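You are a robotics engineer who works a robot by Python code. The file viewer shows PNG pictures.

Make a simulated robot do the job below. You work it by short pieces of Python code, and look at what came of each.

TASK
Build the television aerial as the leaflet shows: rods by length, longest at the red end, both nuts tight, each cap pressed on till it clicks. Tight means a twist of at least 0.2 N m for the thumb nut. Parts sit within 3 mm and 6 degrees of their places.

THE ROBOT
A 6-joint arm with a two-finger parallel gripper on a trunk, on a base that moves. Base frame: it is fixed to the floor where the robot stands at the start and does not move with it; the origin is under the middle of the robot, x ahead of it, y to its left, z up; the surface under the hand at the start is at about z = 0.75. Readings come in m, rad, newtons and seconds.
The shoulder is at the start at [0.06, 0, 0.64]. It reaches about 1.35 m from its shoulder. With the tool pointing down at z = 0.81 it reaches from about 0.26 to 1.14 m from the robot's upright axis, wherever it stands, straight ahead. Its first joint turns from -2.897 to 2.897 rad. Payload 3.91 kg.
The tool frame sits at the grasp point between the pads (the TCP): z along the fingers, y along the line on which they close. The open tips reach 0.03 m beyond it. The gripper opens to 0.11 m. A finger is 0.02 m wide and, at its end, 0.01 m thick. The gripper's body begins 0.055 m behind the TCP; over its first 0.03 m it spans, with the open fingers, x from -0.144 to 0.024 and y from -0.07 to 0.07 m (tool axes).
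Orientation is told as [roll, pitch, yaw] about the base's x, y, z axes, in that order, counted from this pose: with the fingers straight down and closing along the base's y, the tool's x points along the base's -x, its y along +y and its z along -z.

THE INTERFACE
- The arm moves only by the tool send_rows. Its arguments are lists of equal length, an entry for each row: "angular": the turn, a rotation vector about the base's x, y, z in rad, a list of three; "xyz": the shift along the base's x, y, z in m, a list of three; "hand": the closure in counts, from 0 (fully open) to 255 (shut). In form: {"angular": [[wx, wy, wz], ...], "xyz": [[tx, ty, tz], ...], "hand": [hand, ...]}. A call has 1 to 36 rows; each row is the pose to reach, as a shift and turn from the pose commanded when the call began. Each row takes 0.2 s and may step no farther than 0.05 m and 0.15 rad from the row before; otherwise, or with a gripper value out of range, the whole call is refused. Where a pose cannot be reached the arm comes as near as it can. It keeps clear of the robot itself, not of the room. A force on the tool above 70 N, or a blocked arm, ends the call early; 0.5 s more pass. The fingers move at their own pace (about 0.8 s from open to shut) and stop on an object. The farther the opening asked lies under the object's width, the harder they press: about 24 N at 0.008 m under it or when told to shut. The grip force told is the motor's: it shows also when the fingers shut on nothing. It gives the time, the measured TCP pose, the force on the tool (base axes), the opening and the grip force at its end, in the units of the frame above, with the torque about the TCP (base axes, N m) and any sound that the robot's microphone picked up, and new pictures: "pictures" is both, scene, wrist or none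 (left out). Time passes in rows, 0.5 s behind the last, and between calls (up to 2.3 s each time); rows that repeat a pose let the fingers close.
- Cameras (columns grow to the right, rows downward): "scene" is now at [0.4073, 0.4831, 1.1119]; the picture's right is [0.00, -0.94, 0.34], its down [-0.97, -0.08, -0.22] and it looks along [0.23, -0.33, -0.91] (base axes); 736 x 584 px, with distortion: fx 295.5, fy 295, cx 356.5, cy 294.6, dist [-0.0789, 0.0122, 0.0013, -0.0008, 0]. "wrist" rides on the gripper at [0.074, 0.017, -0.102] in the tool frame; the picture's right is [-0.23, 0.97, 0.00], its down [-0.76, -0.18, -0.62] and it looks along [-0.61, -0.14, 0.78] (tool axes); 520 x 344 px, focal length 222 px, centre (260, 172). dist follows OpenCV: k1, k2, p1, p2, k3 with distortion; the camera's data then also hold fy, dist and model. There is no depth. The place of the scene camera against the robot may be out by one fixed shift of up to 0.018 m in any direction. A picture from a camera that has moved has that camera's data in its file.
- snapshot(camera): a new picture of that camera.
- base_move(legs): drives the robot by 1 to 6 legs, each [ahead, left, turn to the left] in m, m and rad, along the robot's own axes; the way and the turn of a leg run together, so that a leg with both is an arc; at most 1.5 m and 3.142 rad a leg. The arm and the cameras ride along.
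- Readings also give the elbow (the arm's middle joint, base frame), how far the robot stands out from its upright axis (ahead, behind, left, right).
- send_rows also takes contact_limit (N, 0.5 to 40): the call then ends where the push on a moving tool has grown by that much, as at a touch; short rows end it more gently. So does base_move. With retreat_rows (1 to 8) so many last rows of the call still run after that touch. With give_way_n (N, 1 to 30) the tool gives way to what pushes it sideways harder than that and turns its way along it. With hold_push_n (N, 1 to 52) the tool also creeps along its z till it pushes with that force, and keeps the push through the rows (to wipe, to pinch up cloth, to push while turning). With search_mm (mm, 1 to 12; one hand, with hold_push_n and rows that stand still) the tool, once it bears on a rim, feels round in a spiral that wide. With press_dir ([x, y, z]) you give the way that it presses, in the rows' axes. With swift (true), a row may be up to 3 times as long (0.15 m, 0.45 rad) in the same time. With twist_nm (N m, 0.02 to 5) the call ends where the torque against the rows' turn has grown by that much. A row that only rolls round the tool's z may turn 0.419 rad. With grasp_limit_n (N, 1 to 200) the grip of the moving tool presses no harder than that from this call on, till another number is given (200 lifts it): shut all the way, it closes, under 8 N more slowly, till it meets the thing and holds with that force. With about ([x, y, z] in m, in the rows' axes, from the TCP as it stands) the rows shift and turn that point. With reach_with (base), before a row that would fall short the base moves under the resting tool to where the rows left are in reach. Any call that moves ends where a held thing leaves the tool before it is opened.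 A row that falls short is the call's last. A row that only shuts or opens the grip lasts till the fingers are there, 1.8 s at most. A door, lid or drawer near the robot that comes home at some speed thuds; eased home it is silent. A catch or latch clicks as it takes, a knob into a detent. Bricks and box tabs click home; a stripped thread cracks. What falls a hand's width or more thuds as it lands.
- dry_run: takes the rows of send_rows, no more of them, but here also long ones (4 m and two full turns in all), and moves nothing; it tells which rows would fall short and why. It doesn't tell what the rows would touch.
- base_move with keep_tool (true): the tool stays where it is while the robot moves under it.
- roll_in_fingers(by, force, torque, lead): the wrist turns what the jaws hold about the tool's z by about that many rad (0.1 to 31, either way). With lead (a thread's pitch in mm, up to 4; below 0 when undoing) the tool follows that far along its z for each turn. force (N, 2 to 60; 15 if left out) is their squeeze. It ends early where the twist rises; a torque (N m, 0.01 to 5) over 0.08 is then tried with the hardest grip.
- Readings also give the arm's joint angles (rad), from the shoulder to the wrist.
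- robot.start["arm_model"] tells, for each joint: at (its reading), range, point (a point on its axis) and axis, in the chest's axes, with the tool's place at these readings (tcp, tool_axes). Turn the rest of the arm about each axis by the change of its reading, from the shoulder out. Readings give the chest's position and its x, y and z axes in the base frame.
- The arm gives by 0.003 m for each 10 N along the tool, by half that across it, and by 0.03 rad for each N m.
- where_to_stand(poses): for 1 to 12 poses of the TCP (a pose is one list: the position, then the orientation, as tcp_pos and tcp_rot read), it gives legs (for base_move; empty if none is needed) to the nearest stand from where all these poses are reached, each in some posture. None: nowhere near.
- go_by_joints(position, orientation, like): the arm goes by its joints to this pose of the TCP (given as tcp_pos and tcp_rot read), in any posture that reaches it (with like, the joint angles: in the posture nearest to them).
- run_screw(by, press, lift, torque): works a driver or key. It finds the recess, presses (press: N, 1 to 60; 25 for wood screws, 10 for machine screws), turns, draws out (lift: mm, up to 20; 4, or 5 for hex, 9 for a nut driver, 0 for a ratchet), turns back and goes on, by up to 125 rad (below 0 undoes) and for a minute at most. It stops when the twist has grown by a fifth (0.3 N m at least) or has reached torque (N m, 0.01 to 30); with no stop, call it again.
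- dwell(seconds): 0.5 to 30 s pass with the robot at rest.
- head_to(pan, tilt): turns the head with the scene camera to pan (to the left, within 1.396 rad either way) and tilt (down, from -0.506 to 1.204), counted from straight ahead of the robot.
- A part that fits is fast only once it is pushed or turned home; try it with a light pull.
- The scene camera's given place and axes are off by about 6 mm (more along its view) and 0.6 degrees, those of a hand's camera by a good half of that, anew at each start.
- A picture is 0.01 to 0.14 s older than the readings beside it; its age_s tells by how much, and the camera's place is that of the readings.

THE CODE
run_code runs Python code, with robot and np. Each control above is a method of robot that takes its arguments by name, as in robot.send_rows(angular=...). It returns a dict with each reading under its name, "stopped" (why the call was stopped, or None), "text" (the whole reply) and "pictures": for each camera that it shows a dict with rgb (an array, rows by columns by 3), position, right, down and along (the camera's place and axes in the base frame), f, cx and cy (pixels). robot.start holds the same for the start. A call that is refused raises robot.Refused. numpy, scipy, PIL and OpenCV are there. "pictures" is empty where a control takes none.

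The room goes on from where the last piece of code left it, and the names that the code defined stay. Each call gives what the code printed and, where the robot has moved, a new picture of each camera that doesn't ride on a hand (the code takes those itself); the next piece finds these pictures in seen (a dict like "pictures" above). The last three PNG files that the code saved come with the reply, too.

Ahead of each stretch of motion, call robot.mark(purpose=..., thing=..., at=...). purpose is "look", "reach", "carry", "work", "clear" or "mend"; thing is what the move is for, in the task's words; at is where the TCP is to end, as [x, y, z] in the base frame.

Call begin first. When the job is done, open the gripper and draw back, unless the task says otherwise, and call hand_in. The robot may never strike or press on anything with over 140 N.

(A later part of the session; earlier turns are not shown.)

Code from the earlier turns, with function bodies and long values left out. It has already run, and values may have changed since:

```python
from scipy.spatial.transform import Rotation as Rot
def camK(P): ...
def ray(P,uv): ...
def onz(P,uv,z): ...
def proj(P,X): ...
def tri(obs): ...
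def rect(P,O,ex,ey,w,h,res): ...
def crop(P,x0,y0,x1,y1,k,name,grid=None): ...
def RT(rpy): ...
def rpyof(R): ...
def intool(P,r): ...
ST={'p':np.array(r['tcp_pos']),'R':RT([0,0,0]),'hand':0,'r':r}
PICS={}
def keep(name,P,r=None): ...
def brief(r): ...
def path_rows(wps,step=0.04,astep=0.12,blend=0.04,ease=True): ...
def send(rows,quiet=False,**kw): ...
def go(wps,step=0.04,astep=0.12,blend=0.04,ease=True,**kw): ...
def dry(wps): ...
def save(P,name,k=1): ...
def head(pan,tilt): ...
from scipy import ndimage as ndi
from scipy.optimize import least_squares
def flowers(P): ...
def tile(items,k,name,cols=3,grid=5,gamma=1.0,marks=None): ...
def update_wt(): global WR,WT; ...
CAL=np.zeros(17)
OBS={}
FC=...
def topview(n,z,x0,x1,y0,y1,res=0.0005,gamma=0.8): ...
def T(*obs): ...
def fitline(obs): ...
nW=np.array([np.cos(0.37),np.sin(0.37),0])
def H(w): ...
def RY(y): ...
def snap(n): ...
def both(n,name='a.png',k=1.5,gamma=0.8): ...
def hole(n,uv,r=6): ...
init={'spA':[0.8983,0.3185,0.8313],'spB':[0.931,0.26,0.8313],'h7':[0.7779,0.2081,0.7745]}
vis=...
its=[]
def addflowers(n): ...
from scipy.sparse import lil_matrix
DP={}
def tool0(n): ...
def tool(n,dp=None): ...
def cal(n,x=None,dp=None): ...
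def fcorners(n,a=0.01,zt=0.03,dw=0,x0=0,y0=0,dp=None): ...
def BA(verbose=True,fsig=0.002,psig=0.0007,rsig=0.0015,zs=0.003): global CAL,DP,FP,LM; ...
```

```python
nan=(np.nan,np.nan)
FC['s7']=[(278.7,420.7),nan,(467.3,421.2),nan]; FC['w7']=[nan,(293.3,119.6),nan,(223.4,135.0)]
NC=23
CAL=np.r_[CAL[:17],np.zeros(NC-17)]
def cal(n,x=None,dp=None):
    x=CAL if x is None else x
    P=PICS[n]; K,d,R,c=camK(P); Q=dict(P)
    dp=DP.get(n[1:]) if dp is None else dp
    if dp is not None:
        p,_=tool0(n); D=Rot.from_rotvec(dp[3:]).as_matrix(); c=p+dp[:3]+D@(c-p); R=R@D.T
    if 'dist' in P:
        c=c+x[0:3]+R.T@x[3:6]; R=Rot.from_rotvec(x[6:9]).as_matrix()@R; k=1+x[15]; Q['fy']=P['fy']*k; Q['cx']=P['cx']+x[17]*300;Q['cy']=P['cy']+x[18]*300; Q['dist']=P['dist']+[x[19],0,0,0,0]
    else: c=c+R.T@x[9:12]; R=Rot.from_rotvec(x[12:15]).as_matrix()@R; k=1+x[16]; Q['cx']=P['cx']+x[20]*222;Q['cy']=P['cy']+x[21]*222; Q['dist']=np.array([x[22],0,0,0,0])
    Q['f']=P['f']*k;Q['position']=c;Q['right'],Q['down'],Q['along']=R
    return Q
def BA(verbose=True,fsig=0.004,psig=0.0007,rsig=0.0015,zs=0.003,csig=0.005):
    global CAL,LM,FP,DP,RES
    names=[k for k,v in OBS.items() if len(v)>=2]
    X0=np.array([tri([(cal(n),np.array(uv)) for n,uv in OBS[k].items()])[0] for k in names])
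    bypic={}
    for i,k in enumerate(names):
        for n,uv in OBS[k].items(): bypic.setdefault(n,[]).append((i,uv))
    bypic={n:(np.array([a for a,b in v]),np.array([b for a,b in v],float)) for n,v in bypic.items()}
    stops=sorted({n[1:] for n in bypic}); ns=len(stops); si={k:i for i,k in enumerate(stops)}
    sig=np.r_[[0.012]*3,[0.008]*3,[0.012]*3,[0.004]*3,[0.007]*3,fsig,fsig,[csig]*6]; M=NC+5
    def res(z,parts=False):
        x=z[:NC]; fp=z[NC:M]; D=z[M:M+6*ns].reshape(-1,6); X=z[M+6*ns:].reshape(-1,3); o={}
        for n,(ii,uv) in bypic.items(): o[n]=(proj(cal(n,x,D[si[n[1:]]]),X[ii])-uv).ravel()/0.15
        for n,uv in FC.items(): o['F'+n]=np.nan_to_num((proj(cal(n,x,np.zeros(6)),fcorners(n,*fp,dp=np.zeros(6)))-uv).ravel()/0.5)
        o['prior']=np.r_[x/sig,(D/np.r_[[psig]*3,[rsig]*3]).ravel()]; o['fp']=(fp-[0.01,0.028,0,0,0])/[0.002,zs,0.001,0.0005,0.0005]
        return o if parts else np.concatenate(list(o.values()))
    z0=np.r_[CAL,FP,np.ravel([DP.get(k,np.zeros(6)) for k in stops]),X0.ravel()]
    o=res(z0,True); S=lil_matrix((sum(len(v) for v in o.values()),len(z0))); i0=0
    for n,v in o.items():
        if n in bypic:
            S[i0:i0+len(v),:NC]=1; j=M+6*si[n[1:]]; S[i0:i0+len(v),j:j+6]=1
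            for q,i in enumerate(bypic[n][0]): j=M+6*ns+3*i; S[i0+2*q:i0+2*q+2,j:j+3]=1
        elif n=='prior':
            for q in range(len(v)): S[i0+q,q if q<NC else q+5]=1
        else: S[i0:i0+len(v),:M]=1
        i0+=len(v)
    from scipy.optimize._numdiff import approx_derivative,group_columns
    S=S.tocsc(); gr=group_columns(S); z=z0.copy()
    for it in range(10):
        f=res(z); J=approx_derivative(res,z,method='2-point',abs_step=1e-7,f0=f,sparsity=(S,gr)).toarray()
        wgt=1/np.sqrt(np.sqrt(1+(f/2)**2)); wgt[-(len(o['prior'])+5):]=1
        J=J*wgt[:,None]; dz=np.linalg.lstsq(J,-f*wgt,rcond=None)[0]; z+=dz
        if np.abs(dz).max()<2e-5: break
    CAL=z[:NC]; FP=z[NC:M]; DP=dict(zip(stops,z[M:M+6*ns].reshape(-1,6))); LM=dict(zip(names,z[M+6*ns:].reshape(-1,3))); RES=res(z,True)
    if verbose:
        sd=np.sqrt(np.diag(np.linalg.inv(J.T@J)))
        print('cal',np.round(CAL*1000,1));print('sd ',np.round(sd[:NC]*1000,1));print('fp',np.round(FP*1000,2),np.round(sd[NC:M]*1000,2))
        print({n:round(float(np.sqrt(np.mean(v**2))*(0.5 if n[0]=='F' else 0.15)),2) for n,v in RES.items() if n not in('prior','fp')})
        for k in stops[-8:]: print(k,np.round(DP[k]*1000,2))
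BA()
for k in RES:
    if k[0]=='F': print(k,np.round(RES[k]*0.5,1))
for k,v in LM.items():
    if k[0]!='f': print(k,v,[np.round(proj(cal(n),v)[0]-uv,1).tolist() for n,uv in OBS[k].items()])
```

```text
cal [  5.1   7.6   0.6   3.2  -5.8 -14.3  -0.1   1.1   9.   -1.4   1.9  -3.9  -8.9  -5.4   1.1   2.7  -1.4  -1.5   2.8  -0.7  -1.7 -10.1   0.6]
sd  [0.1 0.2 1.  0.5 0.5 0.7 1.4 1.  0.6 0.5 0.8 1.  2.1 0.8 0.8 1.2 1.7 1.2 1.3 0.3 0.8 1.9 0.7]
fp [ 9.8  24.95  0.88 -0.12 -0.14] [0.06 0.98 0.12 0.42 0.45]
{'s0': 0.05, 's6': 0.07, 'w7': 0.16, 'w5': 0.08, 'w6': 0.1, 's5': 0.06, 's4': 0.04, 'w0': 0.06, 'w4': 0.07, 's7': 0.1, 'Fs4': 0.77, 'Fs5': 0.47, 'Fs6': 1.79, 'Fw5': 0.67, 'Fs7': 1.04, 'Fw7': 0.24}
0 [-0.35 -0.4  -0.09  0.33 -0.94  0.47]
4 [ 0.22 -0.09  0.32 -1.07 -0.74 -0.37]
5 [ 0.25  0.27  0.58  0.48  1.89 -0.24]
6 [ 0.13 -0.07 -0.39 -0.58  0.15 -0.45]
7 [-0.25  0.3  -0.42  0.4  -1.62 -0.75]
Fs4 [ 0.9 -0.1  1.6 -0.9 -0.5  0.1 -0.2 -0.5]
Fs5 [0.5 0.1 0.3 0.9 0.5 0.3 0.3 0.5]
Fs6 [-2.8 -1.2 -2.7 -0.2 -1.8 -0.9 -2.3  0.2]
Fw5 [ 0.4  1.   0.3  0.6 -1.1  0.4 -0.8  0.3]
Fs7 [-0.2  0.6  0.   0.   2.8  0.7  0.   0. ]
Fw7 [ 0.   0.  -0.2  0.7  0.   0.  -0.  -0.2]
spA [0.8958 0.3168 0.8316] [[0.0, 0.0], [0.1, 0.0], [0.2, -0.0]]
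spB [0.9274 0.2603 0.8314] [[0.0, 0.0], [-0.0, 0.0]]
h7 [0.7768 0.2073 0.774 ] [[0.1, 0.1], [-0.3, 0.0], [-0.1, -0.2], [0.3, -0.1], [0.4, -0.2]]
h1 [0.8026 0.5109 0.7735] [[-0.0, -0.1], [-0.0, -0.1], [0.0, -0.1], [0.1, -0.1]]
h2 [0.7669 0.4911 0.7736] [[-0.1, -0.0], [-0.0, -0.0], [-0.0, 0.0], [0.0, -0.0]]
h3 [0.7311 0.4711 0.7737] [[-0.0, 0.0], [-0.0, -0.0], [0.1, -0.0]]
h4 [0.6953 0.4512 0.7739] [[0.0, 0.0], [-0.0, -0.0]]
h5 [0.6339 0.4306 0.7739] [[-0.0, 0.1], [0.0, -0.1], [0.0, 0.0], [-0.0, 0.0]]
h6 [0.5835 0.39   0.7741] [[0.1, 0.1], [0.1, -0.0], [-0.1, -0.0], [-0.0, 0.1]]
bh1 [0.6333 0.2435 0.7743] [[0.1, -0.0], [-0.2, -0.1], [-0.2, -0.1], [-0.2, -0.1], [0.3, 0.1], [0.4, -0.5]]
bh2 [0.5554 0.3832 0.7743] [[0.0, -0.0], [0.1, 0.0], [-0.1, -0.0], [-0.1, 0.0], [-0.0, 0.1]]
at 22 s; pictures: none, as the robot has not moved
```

```python
import inspect
NC=26; CAL=np.r_[CAL[:23],0,0,0]
def cal(n,x=None,dp=None):
    x=CAL if x is None else x
    P=PICS[n]; K,d,R,c=camK(P); Q=dict(P)
    dp=DP.get(n[1:]) if dp is None else dp
    if dp is not None:
        p,_=tool0(n); D=Rot.from_rotvec(dp[3:]).as_matrix(); c=p+dp[:3]+D@(c-p); R=R@D.T
    if 'dist' in P:
        c=c+x[0:3]+R.T@x[3:6]; R=Rot.from_rotvec(x[6:9]).as_matrix()@R@Rot.from_rotvec(x[23:26]).as_matrix().T; k=1+x[15]; Q['fy']=P['fy']*k; Q['cx']=P['cx']+x[17]*300;Q['cy']=P['cy']+x[18]*300; Q['dist']=P['dist']+[x[19],0,0,0,0]
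    else: c=c+R.T@x[9:12]; R=Rot.from_rotvec(x[12:15]).as_matrix()@R; k=1+x[16]; Q['cx']=P['cx']+x[20]*222;Q['cy']=P['cy']+x[21]*222; Q['dist']=np.array([x[22],0,0,0,0])
    Q['f']=P['f']*k;Q['position']=c;Q['right'],Q['down'],Q['along']=R
    return Q
BA_SRC='''
def BA(verbose=True,fsig=0.004,psig=0.0007,rsig=0.0015,zs=0.003,csig=0.005,bsig=0.01):
    global CAL,LM,FP,DP,RES
    names=[k for k,v in OBS.items() if len(v)>=2]
    X0=np.array([tri([(cal(n),np.array(uv)) for n,uv in OBS[k].items()])[0] for k in names])
    bypic={}
    for i,k in enumerate(names):
        for n,uv in OBS[k].items(): bypic.setdefault(n,[]).append((i,uv))
    bypic={n:(np.array([a for a,b in v]),np.array([b for a,b in v],float)) for n,v in bypic.items()}
    stops=sorted({n[1:] for n in bypic}); ns=len(stops); si={k:i for i,k in enumerate(stops)}
    sig=np.r_[[0.012]*3,[0.008]*3,[0.012]*3,[0.004]*3,[0.007]*3,fsig,fsig,[csig]*6,[bsig]*3]; M=NC+5
    def res(z,parts=False):
        x=z[:NC]; fp=z[NC:M]; D=z[M:M+6*ns].reshape(-1,6); X=z[M+6*ns:].reshape(-1,3); o={}
        for n,(ii,uv) in bypic.items(): o[n]=(proj(cal(n,x,D[si[n[1:]]]),X[ii])-uv).ravel()/0.15
        for n,uv in FC.items(): o['F'+n]=np.nan_to_num((proj(cal(n,x,np.zeros(6)),fcorners(n,*fp,dp=np.zeros(6)))-uv).ravel()/0.5)
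        o['prior']=np.r_[x/sig,(D/np.r_[[psig]*3,[rsig]*3]).ravel()]; o['fp']=(fp-[0.01,0.028,0,0,0])/[0.002,zs,0.001,0.0005,0.0005]
        return o if parts else np.concatenate(list(o.values()))
    z0=np.r_[CAL,FP,np.ravel([DP.get(k,np.zeros(6)) for k in stops]),X0.ravel()]
    o=res(z0,True); S=lil_matrix((sum(len(v) for v in o.values()),len(z0))); i0=0
    for n,v in o.items():
        if n in bypic:
            S[i0:i0+len(v),:NC]=1; j=M+6*si[n[1:]]; S[i0:i0+len(v),j:j+6]=1
            for q,i in enumerate(bypic[n][0]): j=M+6*ns+3*i; S[i0+2*q:i0+2*q+2,j:j+3]=1
        elif n=='prior':
            for q in range(len(v)): S[i0+q,q if q<NC else q+5]=1
        else: S[i0:i0+len(v),:M]=1
        i0+=len(v)
    from scipy.optimize._numdiff import approx_derivative,group_columns
    S=S.tocsc(); gr=group_columns(S); z=z0.copy()
    for it in range(10):
        f=res(z); J=approx_derivative(res,z,method='2-point',abs_step=1e-7,f0=f,sparsity=(S,gr)).toarray()
        wgt=1/np.sqrt(np.sqrt(1+(f/2)**2)); wgt[-(len(o['prior'])+5):]=1
        J=J*wgt[:,None]; dz=np.linalg.lstsq(J,-f*wgt,rcond=None)[0]; z+=dz
        if np.abs(dz).max()<2e-5: break
    CAL=z[:NC]; FP=z[NC:M]; DP=dict(zip(stops,z[M:M+6*ns].reshape(-1,6))); LM=dict(zip(names,z[M+6*ns:].reshape(-1,3))); RES=res(z,True)
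    if verbose:
        sd=np.sqrt(np.diag(np.linalg.inv(J.T@J)))
        print('cal',np.round(CAL*1000,1));print('sd ',np.round(sd[:NC]*1000,1));print('fp',np.round(FP*1000,2),np.round(sd[NC:M]*1000,2),'cost',np.sum((f*wgt)**2))
        print({n:round(float(np.sqrt(np.mean(v**2))*(0.5 if n[0]=='F' else 0.15)),2) for n,v in RES.items() if n not in('prior','fp')})
        for k in stops[-8:]: print(k,np.round(DP[k]*1000,2))
'''
exec(BA_SRC)
BA(bsig=1e-6);BA()
for k in RES:
    if k[0]=='F': print(k,np.round(RES[k]*0.5,1))
for n in '4567':
    a=PICS['s'+n];b=PICS['w'+n]; p,T_=tool0('w'+n); K,d,R,c=camK(a); print(n,T_.T@(c-p),(R@T_)[2],(R@T_)[0],a['head'])
```

```text
cal [  5.1   7.6   0.6   3.2  -5.8 -14.3  -0.1   1.1   9.   -1.4   1.9  -3.9  -8.9  -5.4   1.1   2.7  -1.4  -1.5   2.8  -0.7  -1.7 -10.1   0.6   0.    0.   -0. ]
sd  [0.1 0.2 1.  0.5 0.5 0.7 1.4 1.  0.6 0.5 0.8 1.  2.1 0.8 0.8 1.2 1.7 1.2 1.3 0.3 0.8 1.9 0.7 0.  0.  0. ]
fp [ 9.8  24.94  0.88 -0.12 -0.14] [0.06 0.98 0.12 0.42 0.45] cost 211.80378058500006
{'s0': 0.05, 's6': 0.07, 'w7': 0.16, 'w5': 0.08, 'w6': 0.1, 's5': 0.06, 's4': 0.04, 'w0': 0.06, 'w4': 0.07, 's7': 0.1, 'Fs4': 0.78, 'Fs5': 0.47, 'Fs6': 1.8, 'Fw5': 0.67, 'Fs7': 1.03, 'Fw7': 0.25}
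0 [-0.35 -0.4  -0.1   0.33 -0.94  0.47]
4 [ 0.22 -0.09  0.32 -1.07 -0.74 -0.37]
5 [ 0.25  0.27  0.58  0.48  1.89 -0.24]
6 [ 0.13 -0.07 -0.39 -0.58  0.15 -0.45]
7 [-0.25  0.3  -0.42  0.4  -1.62 -0.76]
cal [  5.5   7.1   0.5   3.3  -5.8 -13.9  -4.4  -1.2  13.1  -1.5   2.   -4.4  -6.9  -4.9  -2.9   1.4   0.1   0.4   2.1  -0.4  -3.2  -7.5  -0.1   4.8   2.2  -7.5]
sd  [0.2 0.2 1.  0.5 0.5 0.7 1.6 1.2 1.3 0.5 0.8 1.  2.1 0.9 1.2 1.2 1.9 1.2 1.3 0.3 0.9 2.  0.7 0.9 0.6 1.8]
fp [ 9.79 25.57  0.97 -0.26  0.02] [0.06 1.   0.12 0.42 0.46] cost 181.9608694497722
{'s0': 0.05, 's6': 0.07, 'w7': 0.1, 'w5': 0.07, 'w6': 0.11, 's5': 0.06, 's4': 0.04, 'w0': 0.06, 'w4': 0.05, 's7': 0.07, 'Fs4': 0.53, 'Fs5': 0.45, 'Fs6': 1.67, 'Fw5': 0.39, 'Fs7': 1.13, 'Fw7': 0.15}
0 [ 0.05 -0.13  0.07  0.49 -1.34  0.44]
4 [ 0.08  0.21  0.63 -1.06 -0.46  0.02]
5 [-0.05  0.33  0.29  0.04  2.33 -0.15]
6 [ 0.02 -0.41 -0.56 -0.3  -0.04  0.04]
7 [-0.1   0.   -0.44  0.33 -2.56  0.27]
Fs4 [ 0.1 -0.   1.1 -0.8 -0.6  0.2  0.  -0.2]
Fs5 [0.3 0.  0.3 0.6 0.3 0.4 0.5 0.7]
Fs6 [-2.4 -1.  -2.2 -0.3 -2.1 -1.  -2.3  0. ]
Fw5 [ 0.1  0.4 -0.   0.1 -0.8  0.3 -0.5  0.3]
Fs7 [0.4 0.7 0.  0.  3.1 0.3 0.  0. ]
Fw7 [ 0.   0.  -0.2  0.3  0.   0.   0.1 -0.2]
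4 [-0.0607 -0.     -0.0167] [ 0.4085 -0.003   0.9128] [-0.0005 -1.     -0.0031] [-0.002, 0.419]
5 [-0.0609 -0.0001 -0.0165] [ 0.407  -0.0026  0.9134] [ 0.0002 -1.     -0.003 ] [-0.002, 0.419]
6 [-0.0606 -0.0009 -0.0165] [ 0.4069 -0.0003  0.9135] [ 0.0008 -1.     -0.0007] [-0.002, 0.419]
7 [-0.0609  0.0002 -0.0158] [0.407  0.0001 0.9134] [ 0.0013 -1.     -0.0005] [-0.002, 0.419]
at 22 s; pictures: none, as the robot has not moved
```

```python
def update_mounts():
    global WT,WR,SCT,SCR,_T0
    _T0={}
    out={}
    for c in 'ws':
        ts=[];Rs=[]
        for n,P in PICS.items():
            if n[0]==c and (c=='w' or abs(P['head'][1]-0.419)<0.01):
                t,R=intool(P,{'tcp_pos':P['tcp'],'tcp_rot':P['rot']}); ts.append(t);Rs.append(R)
        out[c]=np.mean(ts,0),Rot.from_matrix(np.array(Rs)).mean().as_matrix()
    WT,WR=out['w']; SCT,SCR=out['s']
def update_mounts():
    global WT,WR,SCT,SCR,_T0
    _T0={}
    ns=[n[1:] for n,P in PICS.items() if n[0]=='s' and abs(P['head'][1]-0.419)<0.01 and 'w'+n[1:] in PICS]
    out={}
    for c in 'ws':
        v=[intool(PICS[c+n],{'tcp_pos':PICS[c+n]['tcp'],'tcp_rot':PICS[c+n]['rot']}) for n in ns]
        out[c]=np.mean([a for a,b in v],0),Rot.from_matrix(np.array([b for a,b in v])).mean().as_matrix()
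    WT,WR=out['w']; SCT,SCR=out['s']
update_mounts()
def std_head(P): return abs(P['head'][1]-0.419)<0.01 and abs(P['head'][0])<0.01
def tool0(n):
    k=n[1:]
    if k in _T0: return _T0[k]
    P=PICS['w'+k]; ps=[P['tcp']];Rs=[RT(P['rot'])];ws=[0.3]
    K,d,R,c=camK(P); T_=R.T@WR; ps.append(c-T_@WT);Rs.append(T_);ws.append(1)
    if std_head(PICS['s'+k]):
        K,d,R,c=camK(PICS['s'+k]); T_=R.T@SCR; ps.append(c-T_@SCT);Rs.append(T_);ws.append(1)
    _T0[k]=np.average(ps,0,ws),Rot.from_matrix(np.array(Rs)).mean(ws).as_matrix()
    return _T0[k]
def cal(n,x=None,dp=None):
    x=CAL if x is None else x
    P=PICS[n]; Q=dict(P); dp=DP.get(n[1:],np.zeros(6)) if dp is None else dp
    p,T_=tool(n,dp)
    if n[0]=='w': c=p+T_@WT; R=WR@T_.T
    elif std_head(P): c=p+T_@SCT; R=SCR@T_.T
    else:
        K,d,R,c=camK(P); p0,_=tool0(n); D=Rot.from_rotvec(dp[3:]).as_matrix(); c=p+D@(c-p0); R=R@D.T
    if n[0]=='s':
        c=c+x[0:3]+R.T@x[3:6]; R=Rot.from_rotvec(x[6:9]).as_matrix()@R@Rot.from_rotvec(x[23:26]).as_matrix().T; k=1+x[15]; Q['fy']=P['fy']*k; Q['cx']=P['cx']+x[17]*300;Q['cy']=P['cy']+x[18]*300; Q['dist']=P['dist']+[x[19],0,0,0,0]
    else: c=c+R.T@x[9:12]; R=Rot.from_rotvec(x[12:15]).as_matrix()@R; k=1+x[16]; Q['cx']=P['cx']+x[20]*222;Q['cy']=P['cy']+x[21]*222; Q['dist']=np.array([x[22],0,0,0,0])
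    Q['f']=P['f']*k;Q['position']=c;Q['right'],Q['down'],Q['along']=R
    return Q
# the start's wrist picture has its own pose noise against the head picture: drop it
for k in OBS: OBS[k].pop('w0',None)
BA(bsig=1e-6,psig=0.0005);BA(psig=0.0005)
for k in RES:
    if k[0]=='F': print(k,np.round(RES[k]*0.5,1))
for k,v in LM.items():
    if k[0]!='f': print(k,v)
```

```text
cal [  5.2   7.1  -1.2   2.6  -6.2 -12.3  -3.5   3.7   6.8  -1.3   0.1  -2.7  -4.3  -5.9  -1.8  -1.2  -1.1  -2.6  -2.5  -0.2  -0.8  -4.   -1.   -0.   -0.   -0. ]
sd  [0.1 0.2 0.9 0.5 0.7 1.2 1.3 1.2 0.8 0.5 0.9 1.3 2.  0.8 1.2 1.2 1.7 1.2 1.3 0.3 0.8 1.9 0.7 0.  0.  0. ]
fp [ 9.69 28.92  0.81 -0.12  0.02] [0.06 1.37 0.11 0.4  0.44] cost 64.5466550136649
{'s0': 0.05, 's6': 0.03, 'w7': 0.05, 'w5': 0.05, 'w6': 0.09, 's5': 0.03, 's4': 0.03, 'w4': 0.06, 's7': 0.02, 'Fs4': 0.47, 'Fs5': 0.2, 'Fs6': 0.31, 'Fw5': 0.18, 'Fs7': 0.24, 'Fw7': 0.34}
0 [-0.09  0.2   0.06  0.11  0.14  0.28]
4 [ 0.33 -0.18  0.09 -0.76 -0.39  0.53]
5 [-0.24  0.25  0.14  1.48  0.92 -0.1 ]
6 [-0.15 -0.25 -0.29 -0.26  0.1  -0.13]
7 [ 0.15 -0.02  0.01 -0.49 -1.52  0.18]
cal [  5.2   7.   -1.1   2.5  -6.2 -12.4  -4.    2.7   9.3  -1.2   0.1  -2.6  -4.4  -5.8  -2.1  -1.1  -1.6  -2.4  -2.3  -0.1  -0.8  -4.5  -1.    0.4   0.1  -2.9]
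sd  [0.1 0.2 1.  0.5 0.7 1.2 1.6 1.5 2.3 0.5 0.9 1.3 2.1 0.8 1.3 1.2 1.8 1.2 1.3 0.3 0.9 2.  0.7 0.9 0.7 2.4]
fp [ 9.69 28.71  0.81 -0.16  0.06] [0.06 1.39 0.11 0.4  0.44] cost 62.50464086631118
{'s0': 0.05, 's6': 0.03, 'w7': 0.05, 'w5': 0.05, 'w6': 0.08, 's5': 0.03, 's4': 0.03, 'w4': 0.04, 's7': 0.02, 'Fs4': 0.44, 'Fs5': 0.23, 'Fs6': 0.32, 'Fw5': 0.16, 'Fs7': 0.22, 'Fw7': 0.32}
0 [-0.03  0.27  0.    0.95 -0.33  0.62]
4 [ 0.3  -0.12  0.06 -0.97 -0.19  0.61]
5 [-0.26  0.22  0.15  1.2   1.07 -0.07]
6 [-0.15 -0.3  -0.26 -0.41  0.3  -0.08]
7 [ 0.14 -0.06  0.04 -0.45 -1.32  0.21]
Fs4 [-0.3  0.2  0.5 -0.8 -0.3  0.4  0.4 -0.2]
Fs5 [ 0.1 -0.3 -0.1  0.   0.2  0.1  0.5  0.1]
Fs6 [ 0.2  0.3 -0.1  0.6 -0.1 -0.1 -0.3  0.4]
Fw5 [-0.1 -0.  -0.2  0.  -0.3 -0.2  0.1 -0. ]
Fs7 [-0.3 -0.4  0.   0.  -0.1 -0.4  0.   0. ]
Fw7 [ 0.   0.  -0.2  0.2  0.   0.   0.7 -0.6]
spA [0.8965 0.3167 0.8288]
spB [0.9283 0.2599 0.8287]
h7 [0.7769 0.207  0.7711]
h1 [0.8035 0.5115 0.7709]
h2 [0.7677 0.4916 0.7709]
h3 [0.7318 0.4717 0.771 ]
h4 [0.6958 0.4518 0.7711]
h5 [0.6342 0.4313 0.7712]
h6 [0.5836 0.3907 0.7713]
bh1 [0.6332 0.2438 0.7713]
bh2 [0.5555 0.384  0.7714]
at 22 s; pictures: none, as the robot has not moved
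```

```python
BA(verbose=False,bsig=1e-6,psig=0.0005)
ZC=np.median([v[2] for k,v in LM.items() if k[0]=='f']); print('cloth z',ZC,'zt',FP[1])
print(T(('s6',(623.5,71.5)),('s0',(503,221.3))), T(('s5',(117,327)),('s4',(309.5,98.5)),('s6',(328,514))))
E=onz(cal('s7'),[(146,0),(185,228),(228,440)],0.75); print(E,E@nW, LM['spA']@nW,LM['spB']@nW)
E=onz(cal('w7'),[(365,5),(357,190)],0.75); print(E,E@nW)
def circ(c,r,N=48,ax=None):
    a=np.linspace(0,2*np.pi,N,endpoint=False); u=np.c_[np.cos(a),np.sin(a),0*a]
    if ax is not None: u=u@np.array(ax).T
    return np.array(c)+r*u
B1=T(('s4',(492.5,303.7)),('s5',(288,530.5)),('w4',(186.5,97.5)))
B2=T(('s4',(709,244.3)),('s5',(483.5,445)),('w4',(98.7,148)))
print(np.linalg.norm(B1-B2),np.linalg.norm(LM['bh1']-LM['bh2']))
its=[('s7',289,166,42,[proj(cal('s7'),circ(LM['spB'],0.01)),proj(cal('s7'),circ(LM['spB'],0.0036))])]
for n in ['s4','s5','w4']:
    for B in (B1,B2): uv=proj(cal(n),B)[0]; its.append((n,*uv,16,[[uv]]))
uv=proj(cal('w5'),B2)[0]; its.append(('w5',*uv,16,[[uv]]))
tile(its,380,'a.png',4,gamma=0.7)
```

```text
cloth z 0.7513076255456309 zt 0.02892417026557111
[0.6787 0.0686 0.7556] [array([-0.4,  0.1]), array([0.1, 0. ])]
[0.4363 0.5072 0.7581] [array([0.3, 0.1]), array([-0.6, -0.6]), array([ 0.3, -0.2])]
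[0.6787 0.0686 0.7556] [0.4363 0.5072 0.7581]
[[1.0362 0.214  0.75  ]
 [0.9948 0.3229 0.75  ]
 [0.9323 0.4989 0.75  ]] [1.0435 1.0443 1.0497] 0.9503552111876528 0.9594090951919623
[[0.9666 0.3963 0.75  ]
 [1.0581 0.1687 0.75  ]] [1.0445 1.0475]
[0.2798 0.3572 0.8549] [array([ 0.1, -0.4]), array([-0.7,  0.1]), array([-0.5, -0.3])]
[0.3376 0.2082 0.8552] [array([-1.1, -0.3]), array([-0.6, -0.1]), array([-0.7,  0.3])]
0.15973856890777535 0.1602173926080685
at 22 s; pictures: a.png
```

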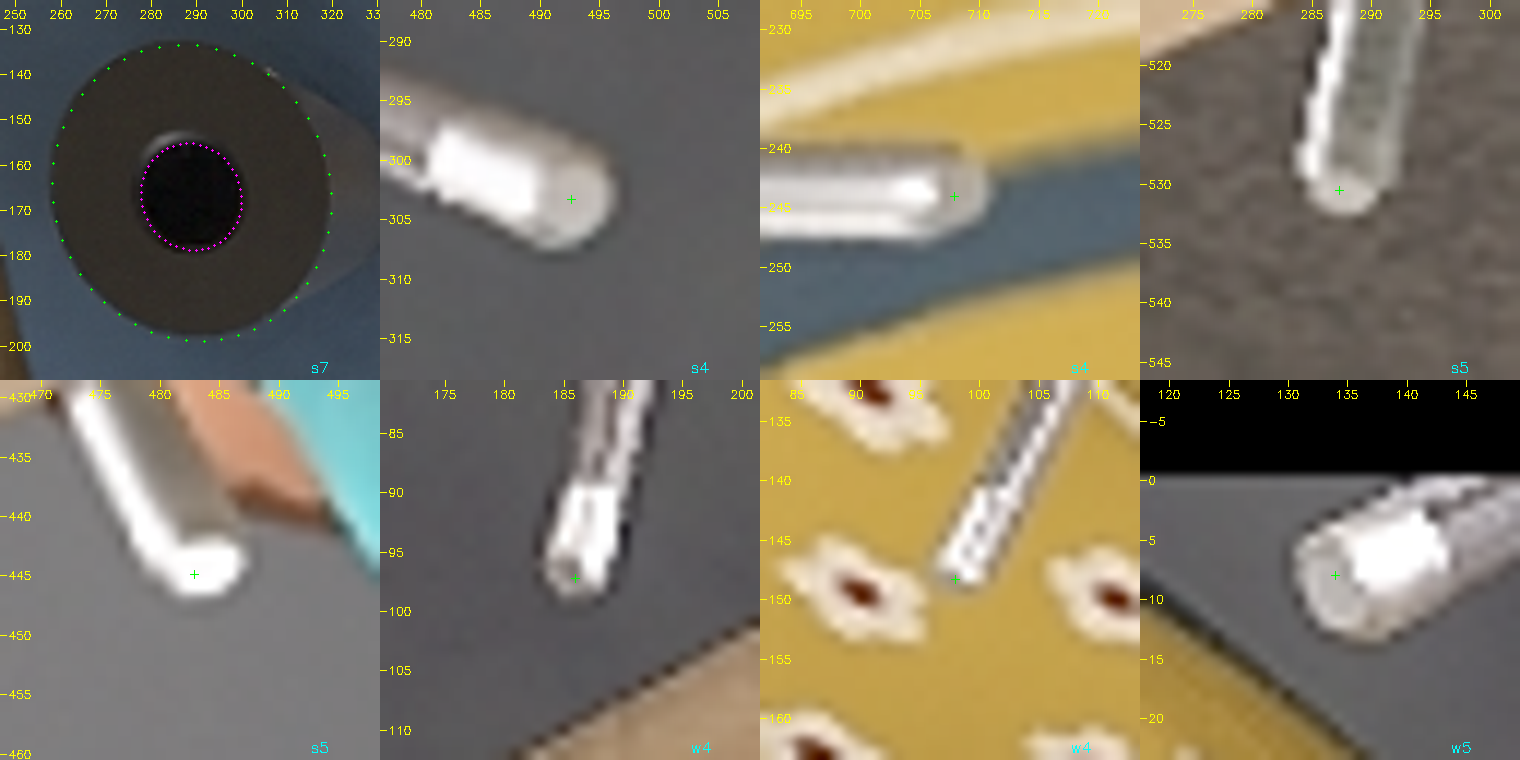

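```python
def snap(n,quiet=False):
    a=keep('s'+n,robot.snapshot(camera='scene')['pictures']['scene']); b=keep('w'+n,robot.snapshot(camera='wrist')['pictures']['wrist'])
    _T0.pop(n,None); DP.pop(n,None)
    p,T_=tool('w'+n)
    if not quiet: print('true tcp',p,rpyof(T_),' cmd-true mm',np.round((ST['p']-p)*1000,1),'mrad',np.round(Rot.from_matrix(ST['R']@T_.T).as_rotvec()*1000,1))
    return p,T_
def grip(h=255,**kw):
    return send([(ST['p'],ST['R'],h)],**kw)
A=LM['spA']
r=go([([A[0],A[1],0.872],),([A[0],A[1],0.838],)],step=0.025,blend=0.012)
p,T_=snap('8'); print('spacer in tool',T_.T@(A-p)*1000)
c=hole('s8',proj(cal('s8'),A)[0],22); print(c,proj(cal('s8'),A))
both('8')
```

```text
t 23.4 stop None p [0.8951, 0.3172, 0.8393] rot [-0.002, -0.004, -1.197] F [0.4, -0.6, 0.2] T [-0.02, 0.03, 0.0] w 0.045 g 0.0
   > joints allow a turn about the tool's z of: [1.396, -4.538]
true tcp [0.8951 0.3167 0.8396] [-0.0032 -0.0026 -1.1978]  cmd-true mm [ 1.4  0.1 -1.6] mrad [ 3.5 -2.  -2.2]
spacer in tool [-0.4113  1.3324 11.0317]
[368.66 520.76] [[369.3622 520.336 ]]
at 23 s; pictures: scene, a.png
```

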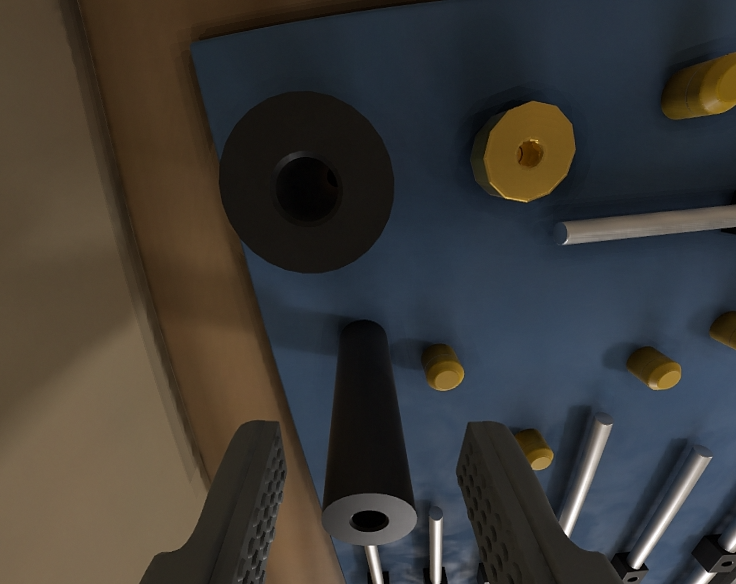

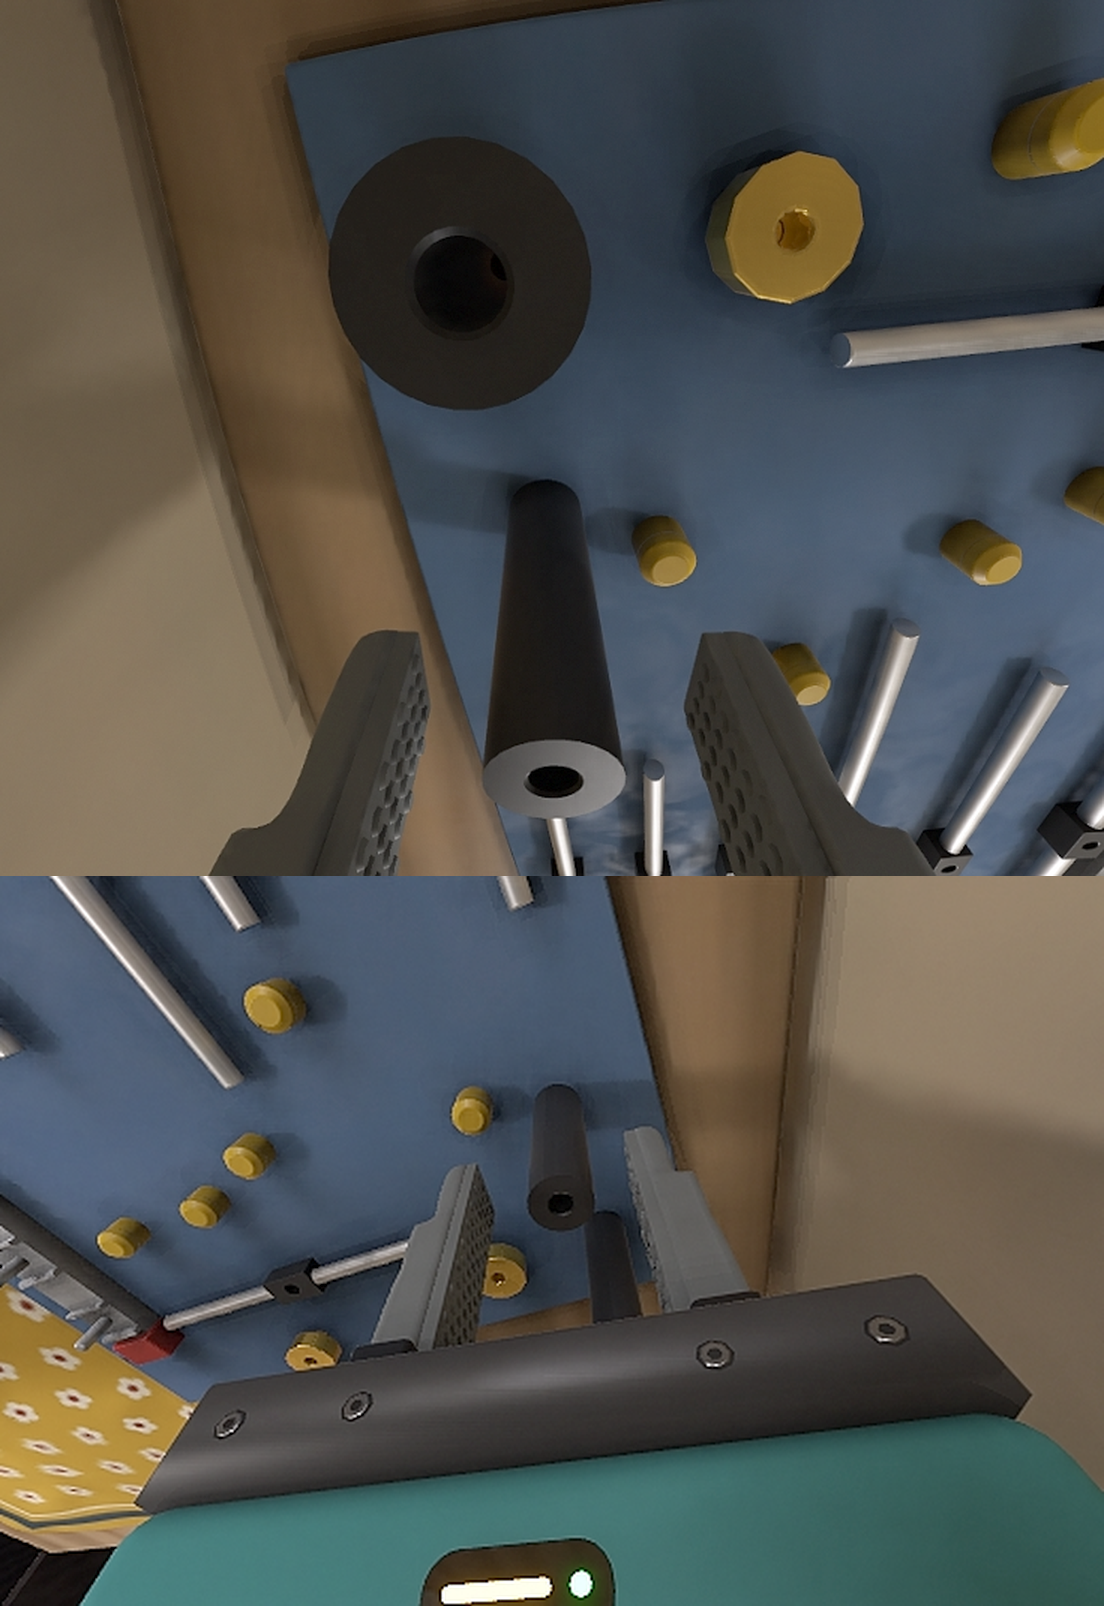

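```python
def sync(n):
    ST['p'],ST['R']=tool('w'+n)
sync('8')
g=np.array([A[0],A[1],0.8385]); Rg=RY(-1.2)
r=send([(g,Rg,H(0.032)),(g,Rg,255),(g,Rg,255),(g,Rg,255)])
robot.mark(purpose='carry',thing='first spacer',at=[B1[0],B1[1],0.842])
if 0.015<r['gripper_width']<0.022:
    r=go([([A[0]-0.005,A[1],0.90],),([0.80,0.33,0.965],),([0.36,0.355,0.965],),([B1[0],B1[1],0.946],)],step=0.045)
    p,T_=snap('9'); both('9')
```

```text
t 24.5 stop None p [0.8964, 0.3162, 0.839] rot [0.006, 0.007, -1.197] F [-0.1, 0.0, 1.3] T [-0.02, 0.03, 0.0] w 0.0184 g 23.9
   > mean force: [-0.01, -0.25, 0.64]
   > joints allow a turn about the tool's z of: [1.396, -4.538]
t 28.4 stop None p [0.2802, 0.3554, 0.9461] rot [0.001, 0.002, -1.2] F [0.3, 0.4, -0.4] T [0.0, -0.03, -0.02] w 0.0184 g 23.7
   > joints allow a turn about the tool's z of: [0.698, -5.236]
true tcp [0.28   0.3552 0.9463] [ 0.001   0.0046 -1.1993]  cmd-true mm [-0.2  2.  -0.3] mrad [-4.7 -0.7 -0.7]
at 28 s; pictures: scene, a.png
```

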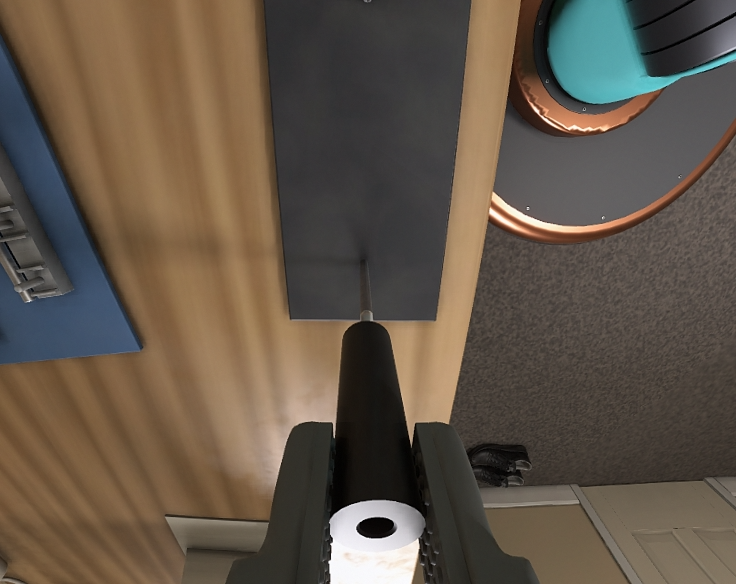

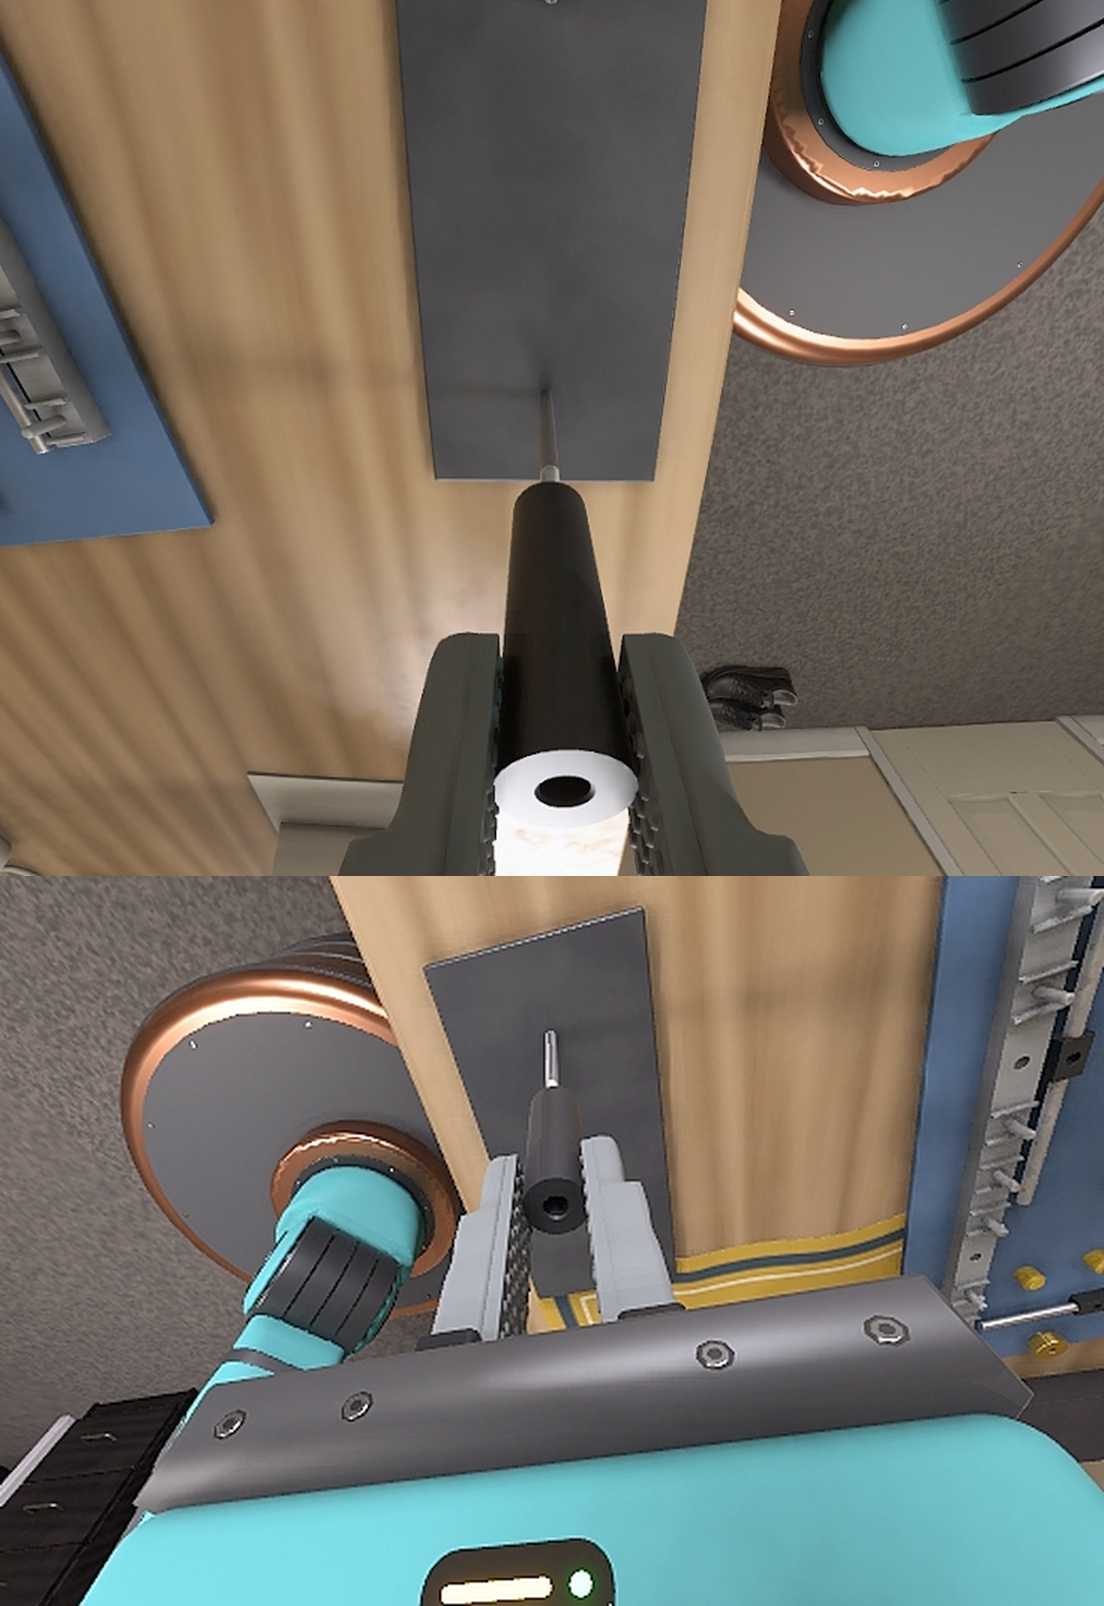

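```python
_CI={}
def imgf(n):
    if n not in _CI or _CI[n][0] is not PICS[n]['rgb']: _CI[n]=(PICS[n]['rgb'],ndi.gaussian_filter((PICS[n]['rgb']/255.)**0.8*255,(0.5,0.5,0)).astype(np.float32))
    return _CI[n][1]
def edgefit(model,x0,sig,ranges=(3,2,1.5),ming=4,cams=None,verbose=True):
    """model(x,C) -> list of (pic, Nx3 polyline). Fits to image edges."""
    x=np.array(x0,float); x0=x.copy(); sig=np.array(sig,float); C={}
    def Cc(n):
        if n not in C: C[n]=cal(n)
        return C[n]
    for rg in ranges:
        M=[]
        for n,X in model(x,Cc):
            if len(X)<2: M.append(None); continue
            U=proj(Cc(n),X); t=np.gradient(U,axis=0); nr=np.c_[-t[:,1],t[:,0]]; nr/=np.linalg.norm(nr,axis=1,keepdims=True)+1e-12
            ss=np.arange(-rg-0.75,rg+0.76,0.25); S=(U[:,None]+nr[:,None]*ss[None,:,None]).astype(np.float32); im=imgf(n)
            V=np.stack([ndi.map_coordinates(im[...,c],[S[...,1],S[...,0]],order=1,mode='nearest') for c in range(3)],-1)
            g=np.linalg.norm(V[:,4:]-V[:,:-4],axis=2); sc=ss[2:-2]; j=g.argmax(1); ok=(j>0)&(j<len(sc)-1)&(g.max(1)>ming)
            ok&=(U[:,0]>2)&(U[:,1]>2)&(U[:,0]<im.shape[1]-3)&(U[:,1]<im.shape[0]-3)
            gm=np.clip(g-0.6*g.max(1,keepdims=True),0,None)*(np.abs(sc[None]-sc[j][:,None])<1.3); off=(gm*sc).sum(1)/(gm.sum(1)+1e-9)
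            M.append((U+nr*off[:,None],nr,ok))
        def res(z):
            o=[(z-x0)/sig]
            for (n,X),m in zip(model(z,Cc),M):
                if m is not None: o.append((((proj(Cc(n),X)-m[0])*m[1]).sum(1)/0.3)[m[2]])
            return np.concatenate(o)
        so=least_squares(res,x,loss='soft_l1',x_scale=np.minimum(sig,0.01)); x=so.x
    sd=np.sqrt(np.diag(np.linalg.pinv(so.jac.T@so.jac)))
    if verbose: print('fit',x,'sd*1e3',np.round(sd*1000,2),'n',len(so.fun),'med px',round(float(np.median(np.abs(so.fun)))*0.3,2))
    global LASTFIT
    LASTFIT=[(n,proj(Cc(n),X)) for n,X in model(x,Cc) if len(X)]
    return x
def showfit(name='a.png',k=600,cols=2,gamma=0.65,extra=None,fit=None,pad=8):
    its=[];fit=fit or LASTFIT
    for n in dict.fromkeys(n for n,_ in fit):
        U=np.vstack([u for m,u in fit if m==n]); c=(U.min(0)+U.max(0))/2; h=int((U.max(0)-U.min(0)).max()/2+pad)
        its.append((n,*c,min(h,195),[U]+([proj(cal(n),e) for e in extra] if extra else [])))
    tile(its,k,name,cols,gamma=gamma)
def frame(ax):
    ax=ax/np.linalg.norm(ax); u=np.cross([0,1,0],ax); u/=np.linalg.norm(u); return np.array([u,np.cross(ax,u),ax])
def arc(c,r,ax,cam,a0,a1,N=16):
    """arc of a circle; angle 0 faces the camera"""
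    ax=ax/np.linalg.norm(ax); d=cam-c; d=d-ax*(d@ax); d/=np.linalg.norm(d); e=np.cross(ax,d); a=np.radians(np.linspace(a0,a1,N))
    return c+r*(np.outer(np.cos(a),d)+np.outer(np.sin(a),e))
def sil(c0,c1,r,cam,N=12):
    ax=(c1-c0)/np.linalg.norm(c1-c0); d=cam-c0; d=d-ax*(d@ax); L=np.linalg.norm(d); d/=L; e=np.cross(ax,d); ca=min(r/L,1); sa=np.sqrt(1-ca*ca)
    return [np.linspace(c0,c1,N)+r*(ca*d+s_*sa*e) for s_ in (1,-1)]
def fit_spacer(k,x0=(0,0,0.0097,0,0,0.072)):
    p,T_=tool('w'+k)
    def model(x,C):
        top=p+T_@x[:3]; ax=T_@np.array([x[3],x[4],1]); ax/=np.linalg.norm(ax); bot=top+ax*x[5]; o=[]
        for n in ('s'+k,'w'+k):
            c=C(n)['position']
            o+=[(n,arc(top,0.01,ax,c,-60,60)),(n,arc(top,0.01,ax,c,130,230)),(n,arc(bot,0.01,ax,c,-70,-25,8)),(n,arc(bot,0.01,ax,c,25,70,8))]
            o+=[(n,l) for l in sil(top+ax*0.035,bot,0.01,c)]
        return o
    x=edgefit(model,x0,[0.002,0.002,0.002,0.03,0.03,0.003],ranges=(4,2,1.5))
    top=p+T_@x[:3]; ax=T_@np.array([x[3],x[4],1]); ax/=np.linalg.norm(ax)
    return top,top+ax*x[5],x
top,bot,xs=fit_spacer('9'); print(top,bot,B1)
def boltmodel(ns,r=0.003):
    def model(x,C):
        o=[]
        for n,z0,z1 in ns:
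            o+=[(n,l) for l in sil(np.array([x[0],x[1],z0]),np.array([x[0],x[1],z1]),x[2],C(n)['position'])]
        return o
    return model
showfit(extra=[np.linspace(B1,B1-[0,0,0.095],20)])
xb=edgefit(boltmodel([('s9',0.765,0.84),('w9',0.765,0.83),('s4',0.765,0.84),('s5',0.765,0.84),('w4',0.765,0.84)]),[B1[0],B1[1],0.003],[0.002,0.002,0.001],ranges=(2,1.5,1))
showfit('b.png',k=450,cols=3)
```

```text
fit [-0.0001 -0.0001  0.0098  0.0012  0.0052  0.0697] sd*1e3 [0.04 0.03 0.02 0.87 0.61 0.13] n 144 med px 0.16
[0.28   0.3551 0.9365] [0.2803 0.3556 0.8668] [0.2798 0.3572 0.8549]
fit [0.2792 0.3569 0.0026] sd*1e3 [0.04 0.07 0.03] n 119 med px 0.24
at 28 s; pictures: a.png, b.png
```

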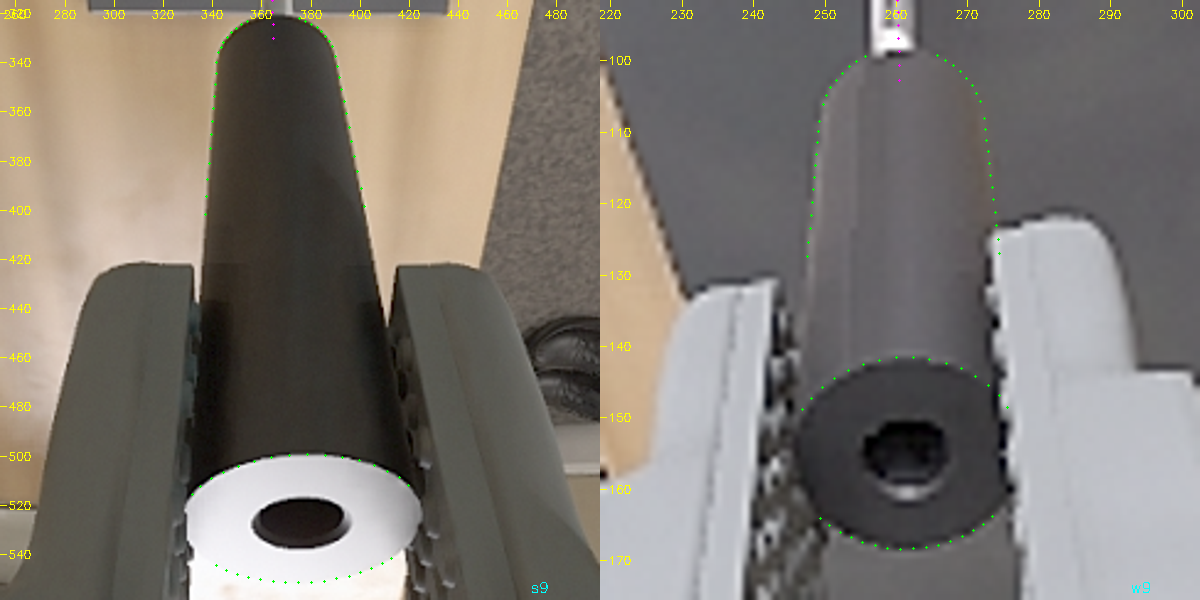

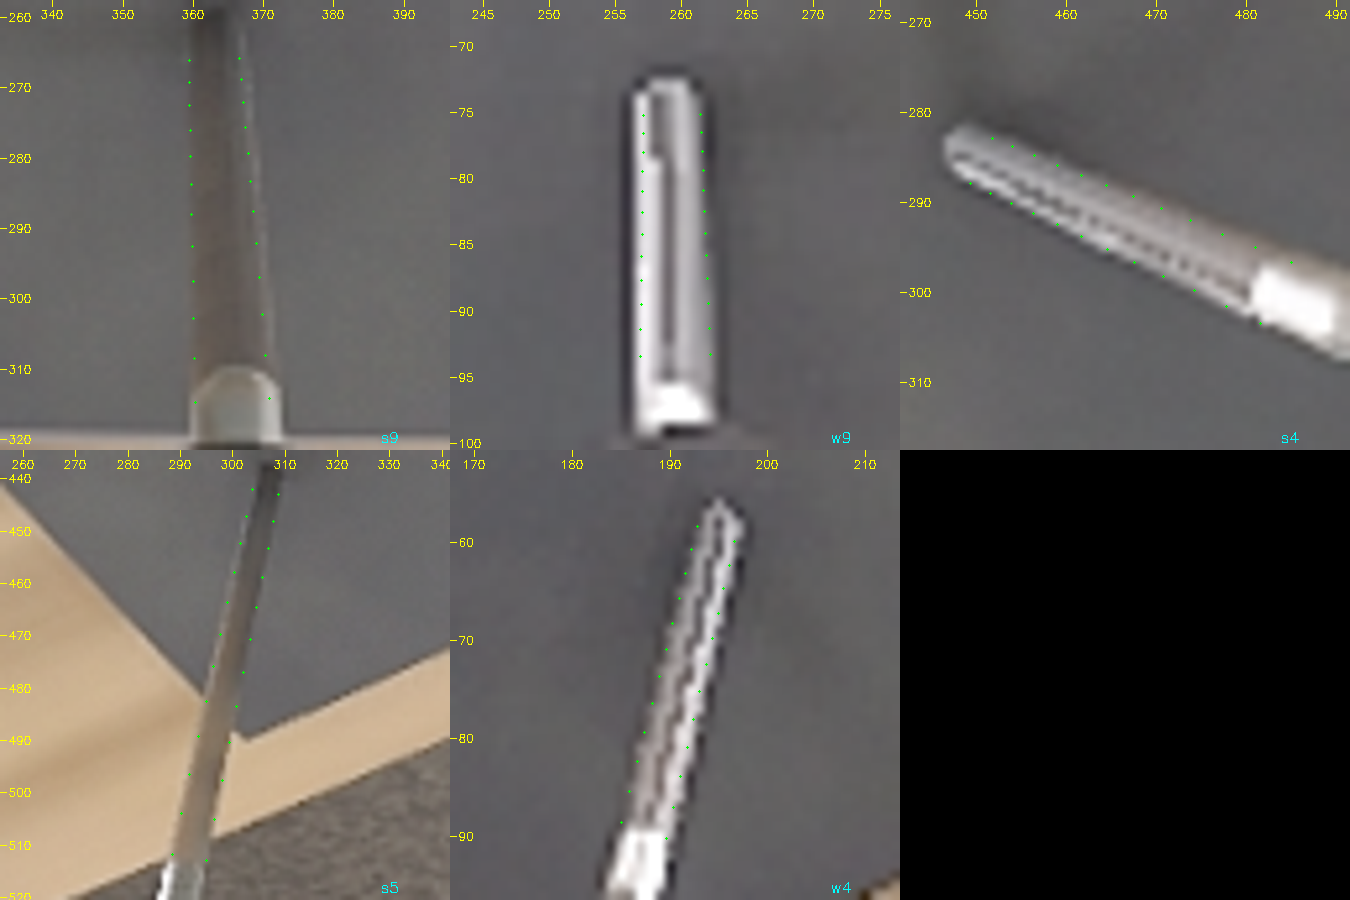

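```python
def bm(k):
    def model(x,C):
        o=[]
        for n in ('s'+k,'w'+k):
            c=C(n)['position']
            o+=[(n,arc(x[:3],0.003,np.array([0,0,1.]),c,-55,55,10))]
            o+=[(n,l) for l in sil(x[:3]-[0,0,0.0],x[:3]+[0,0,0.006],0.003,c,6)]
        return o
    return model
xb2=edgefit(bm('9'),[0.2792,0.3569,0.838],[0.003,0.003,0.01],ranges=(3,2,1.5))
showfit(k=450)
print(T(('s9',(290,318.5)),('w9',(303,14.5)),('s4',(386.5,237.5))),T(('s9',(436,319)),('w9',(200.5,42.5)),('s4',(414,351.5))))
print(proj(cal('w9'),LM['bh2']),hole('w9',(481,87.5),6))
```

```text
fit [0.2793 0.3561 0.8418] sd*1e3 [0.06 0.08 0.17] n 41 med px 0.16
[0.3172 0.423  0.758 ] [array([-0.5, -0.1]), array([-0.2,  0.4]), array([-0.4,  0.3])]
[0.2061 0.3803 0.7561] [array([-2. , -0.3]), array([-0.9,  0.1]), array([0.3, 0.6])]
[0.3172 0.423  0.758 ] [0.2061 0.3803 0.7561]
[[482.7657  87.4161]] [480.8681  87.4745]
at 28 s; pictures: a.png
```

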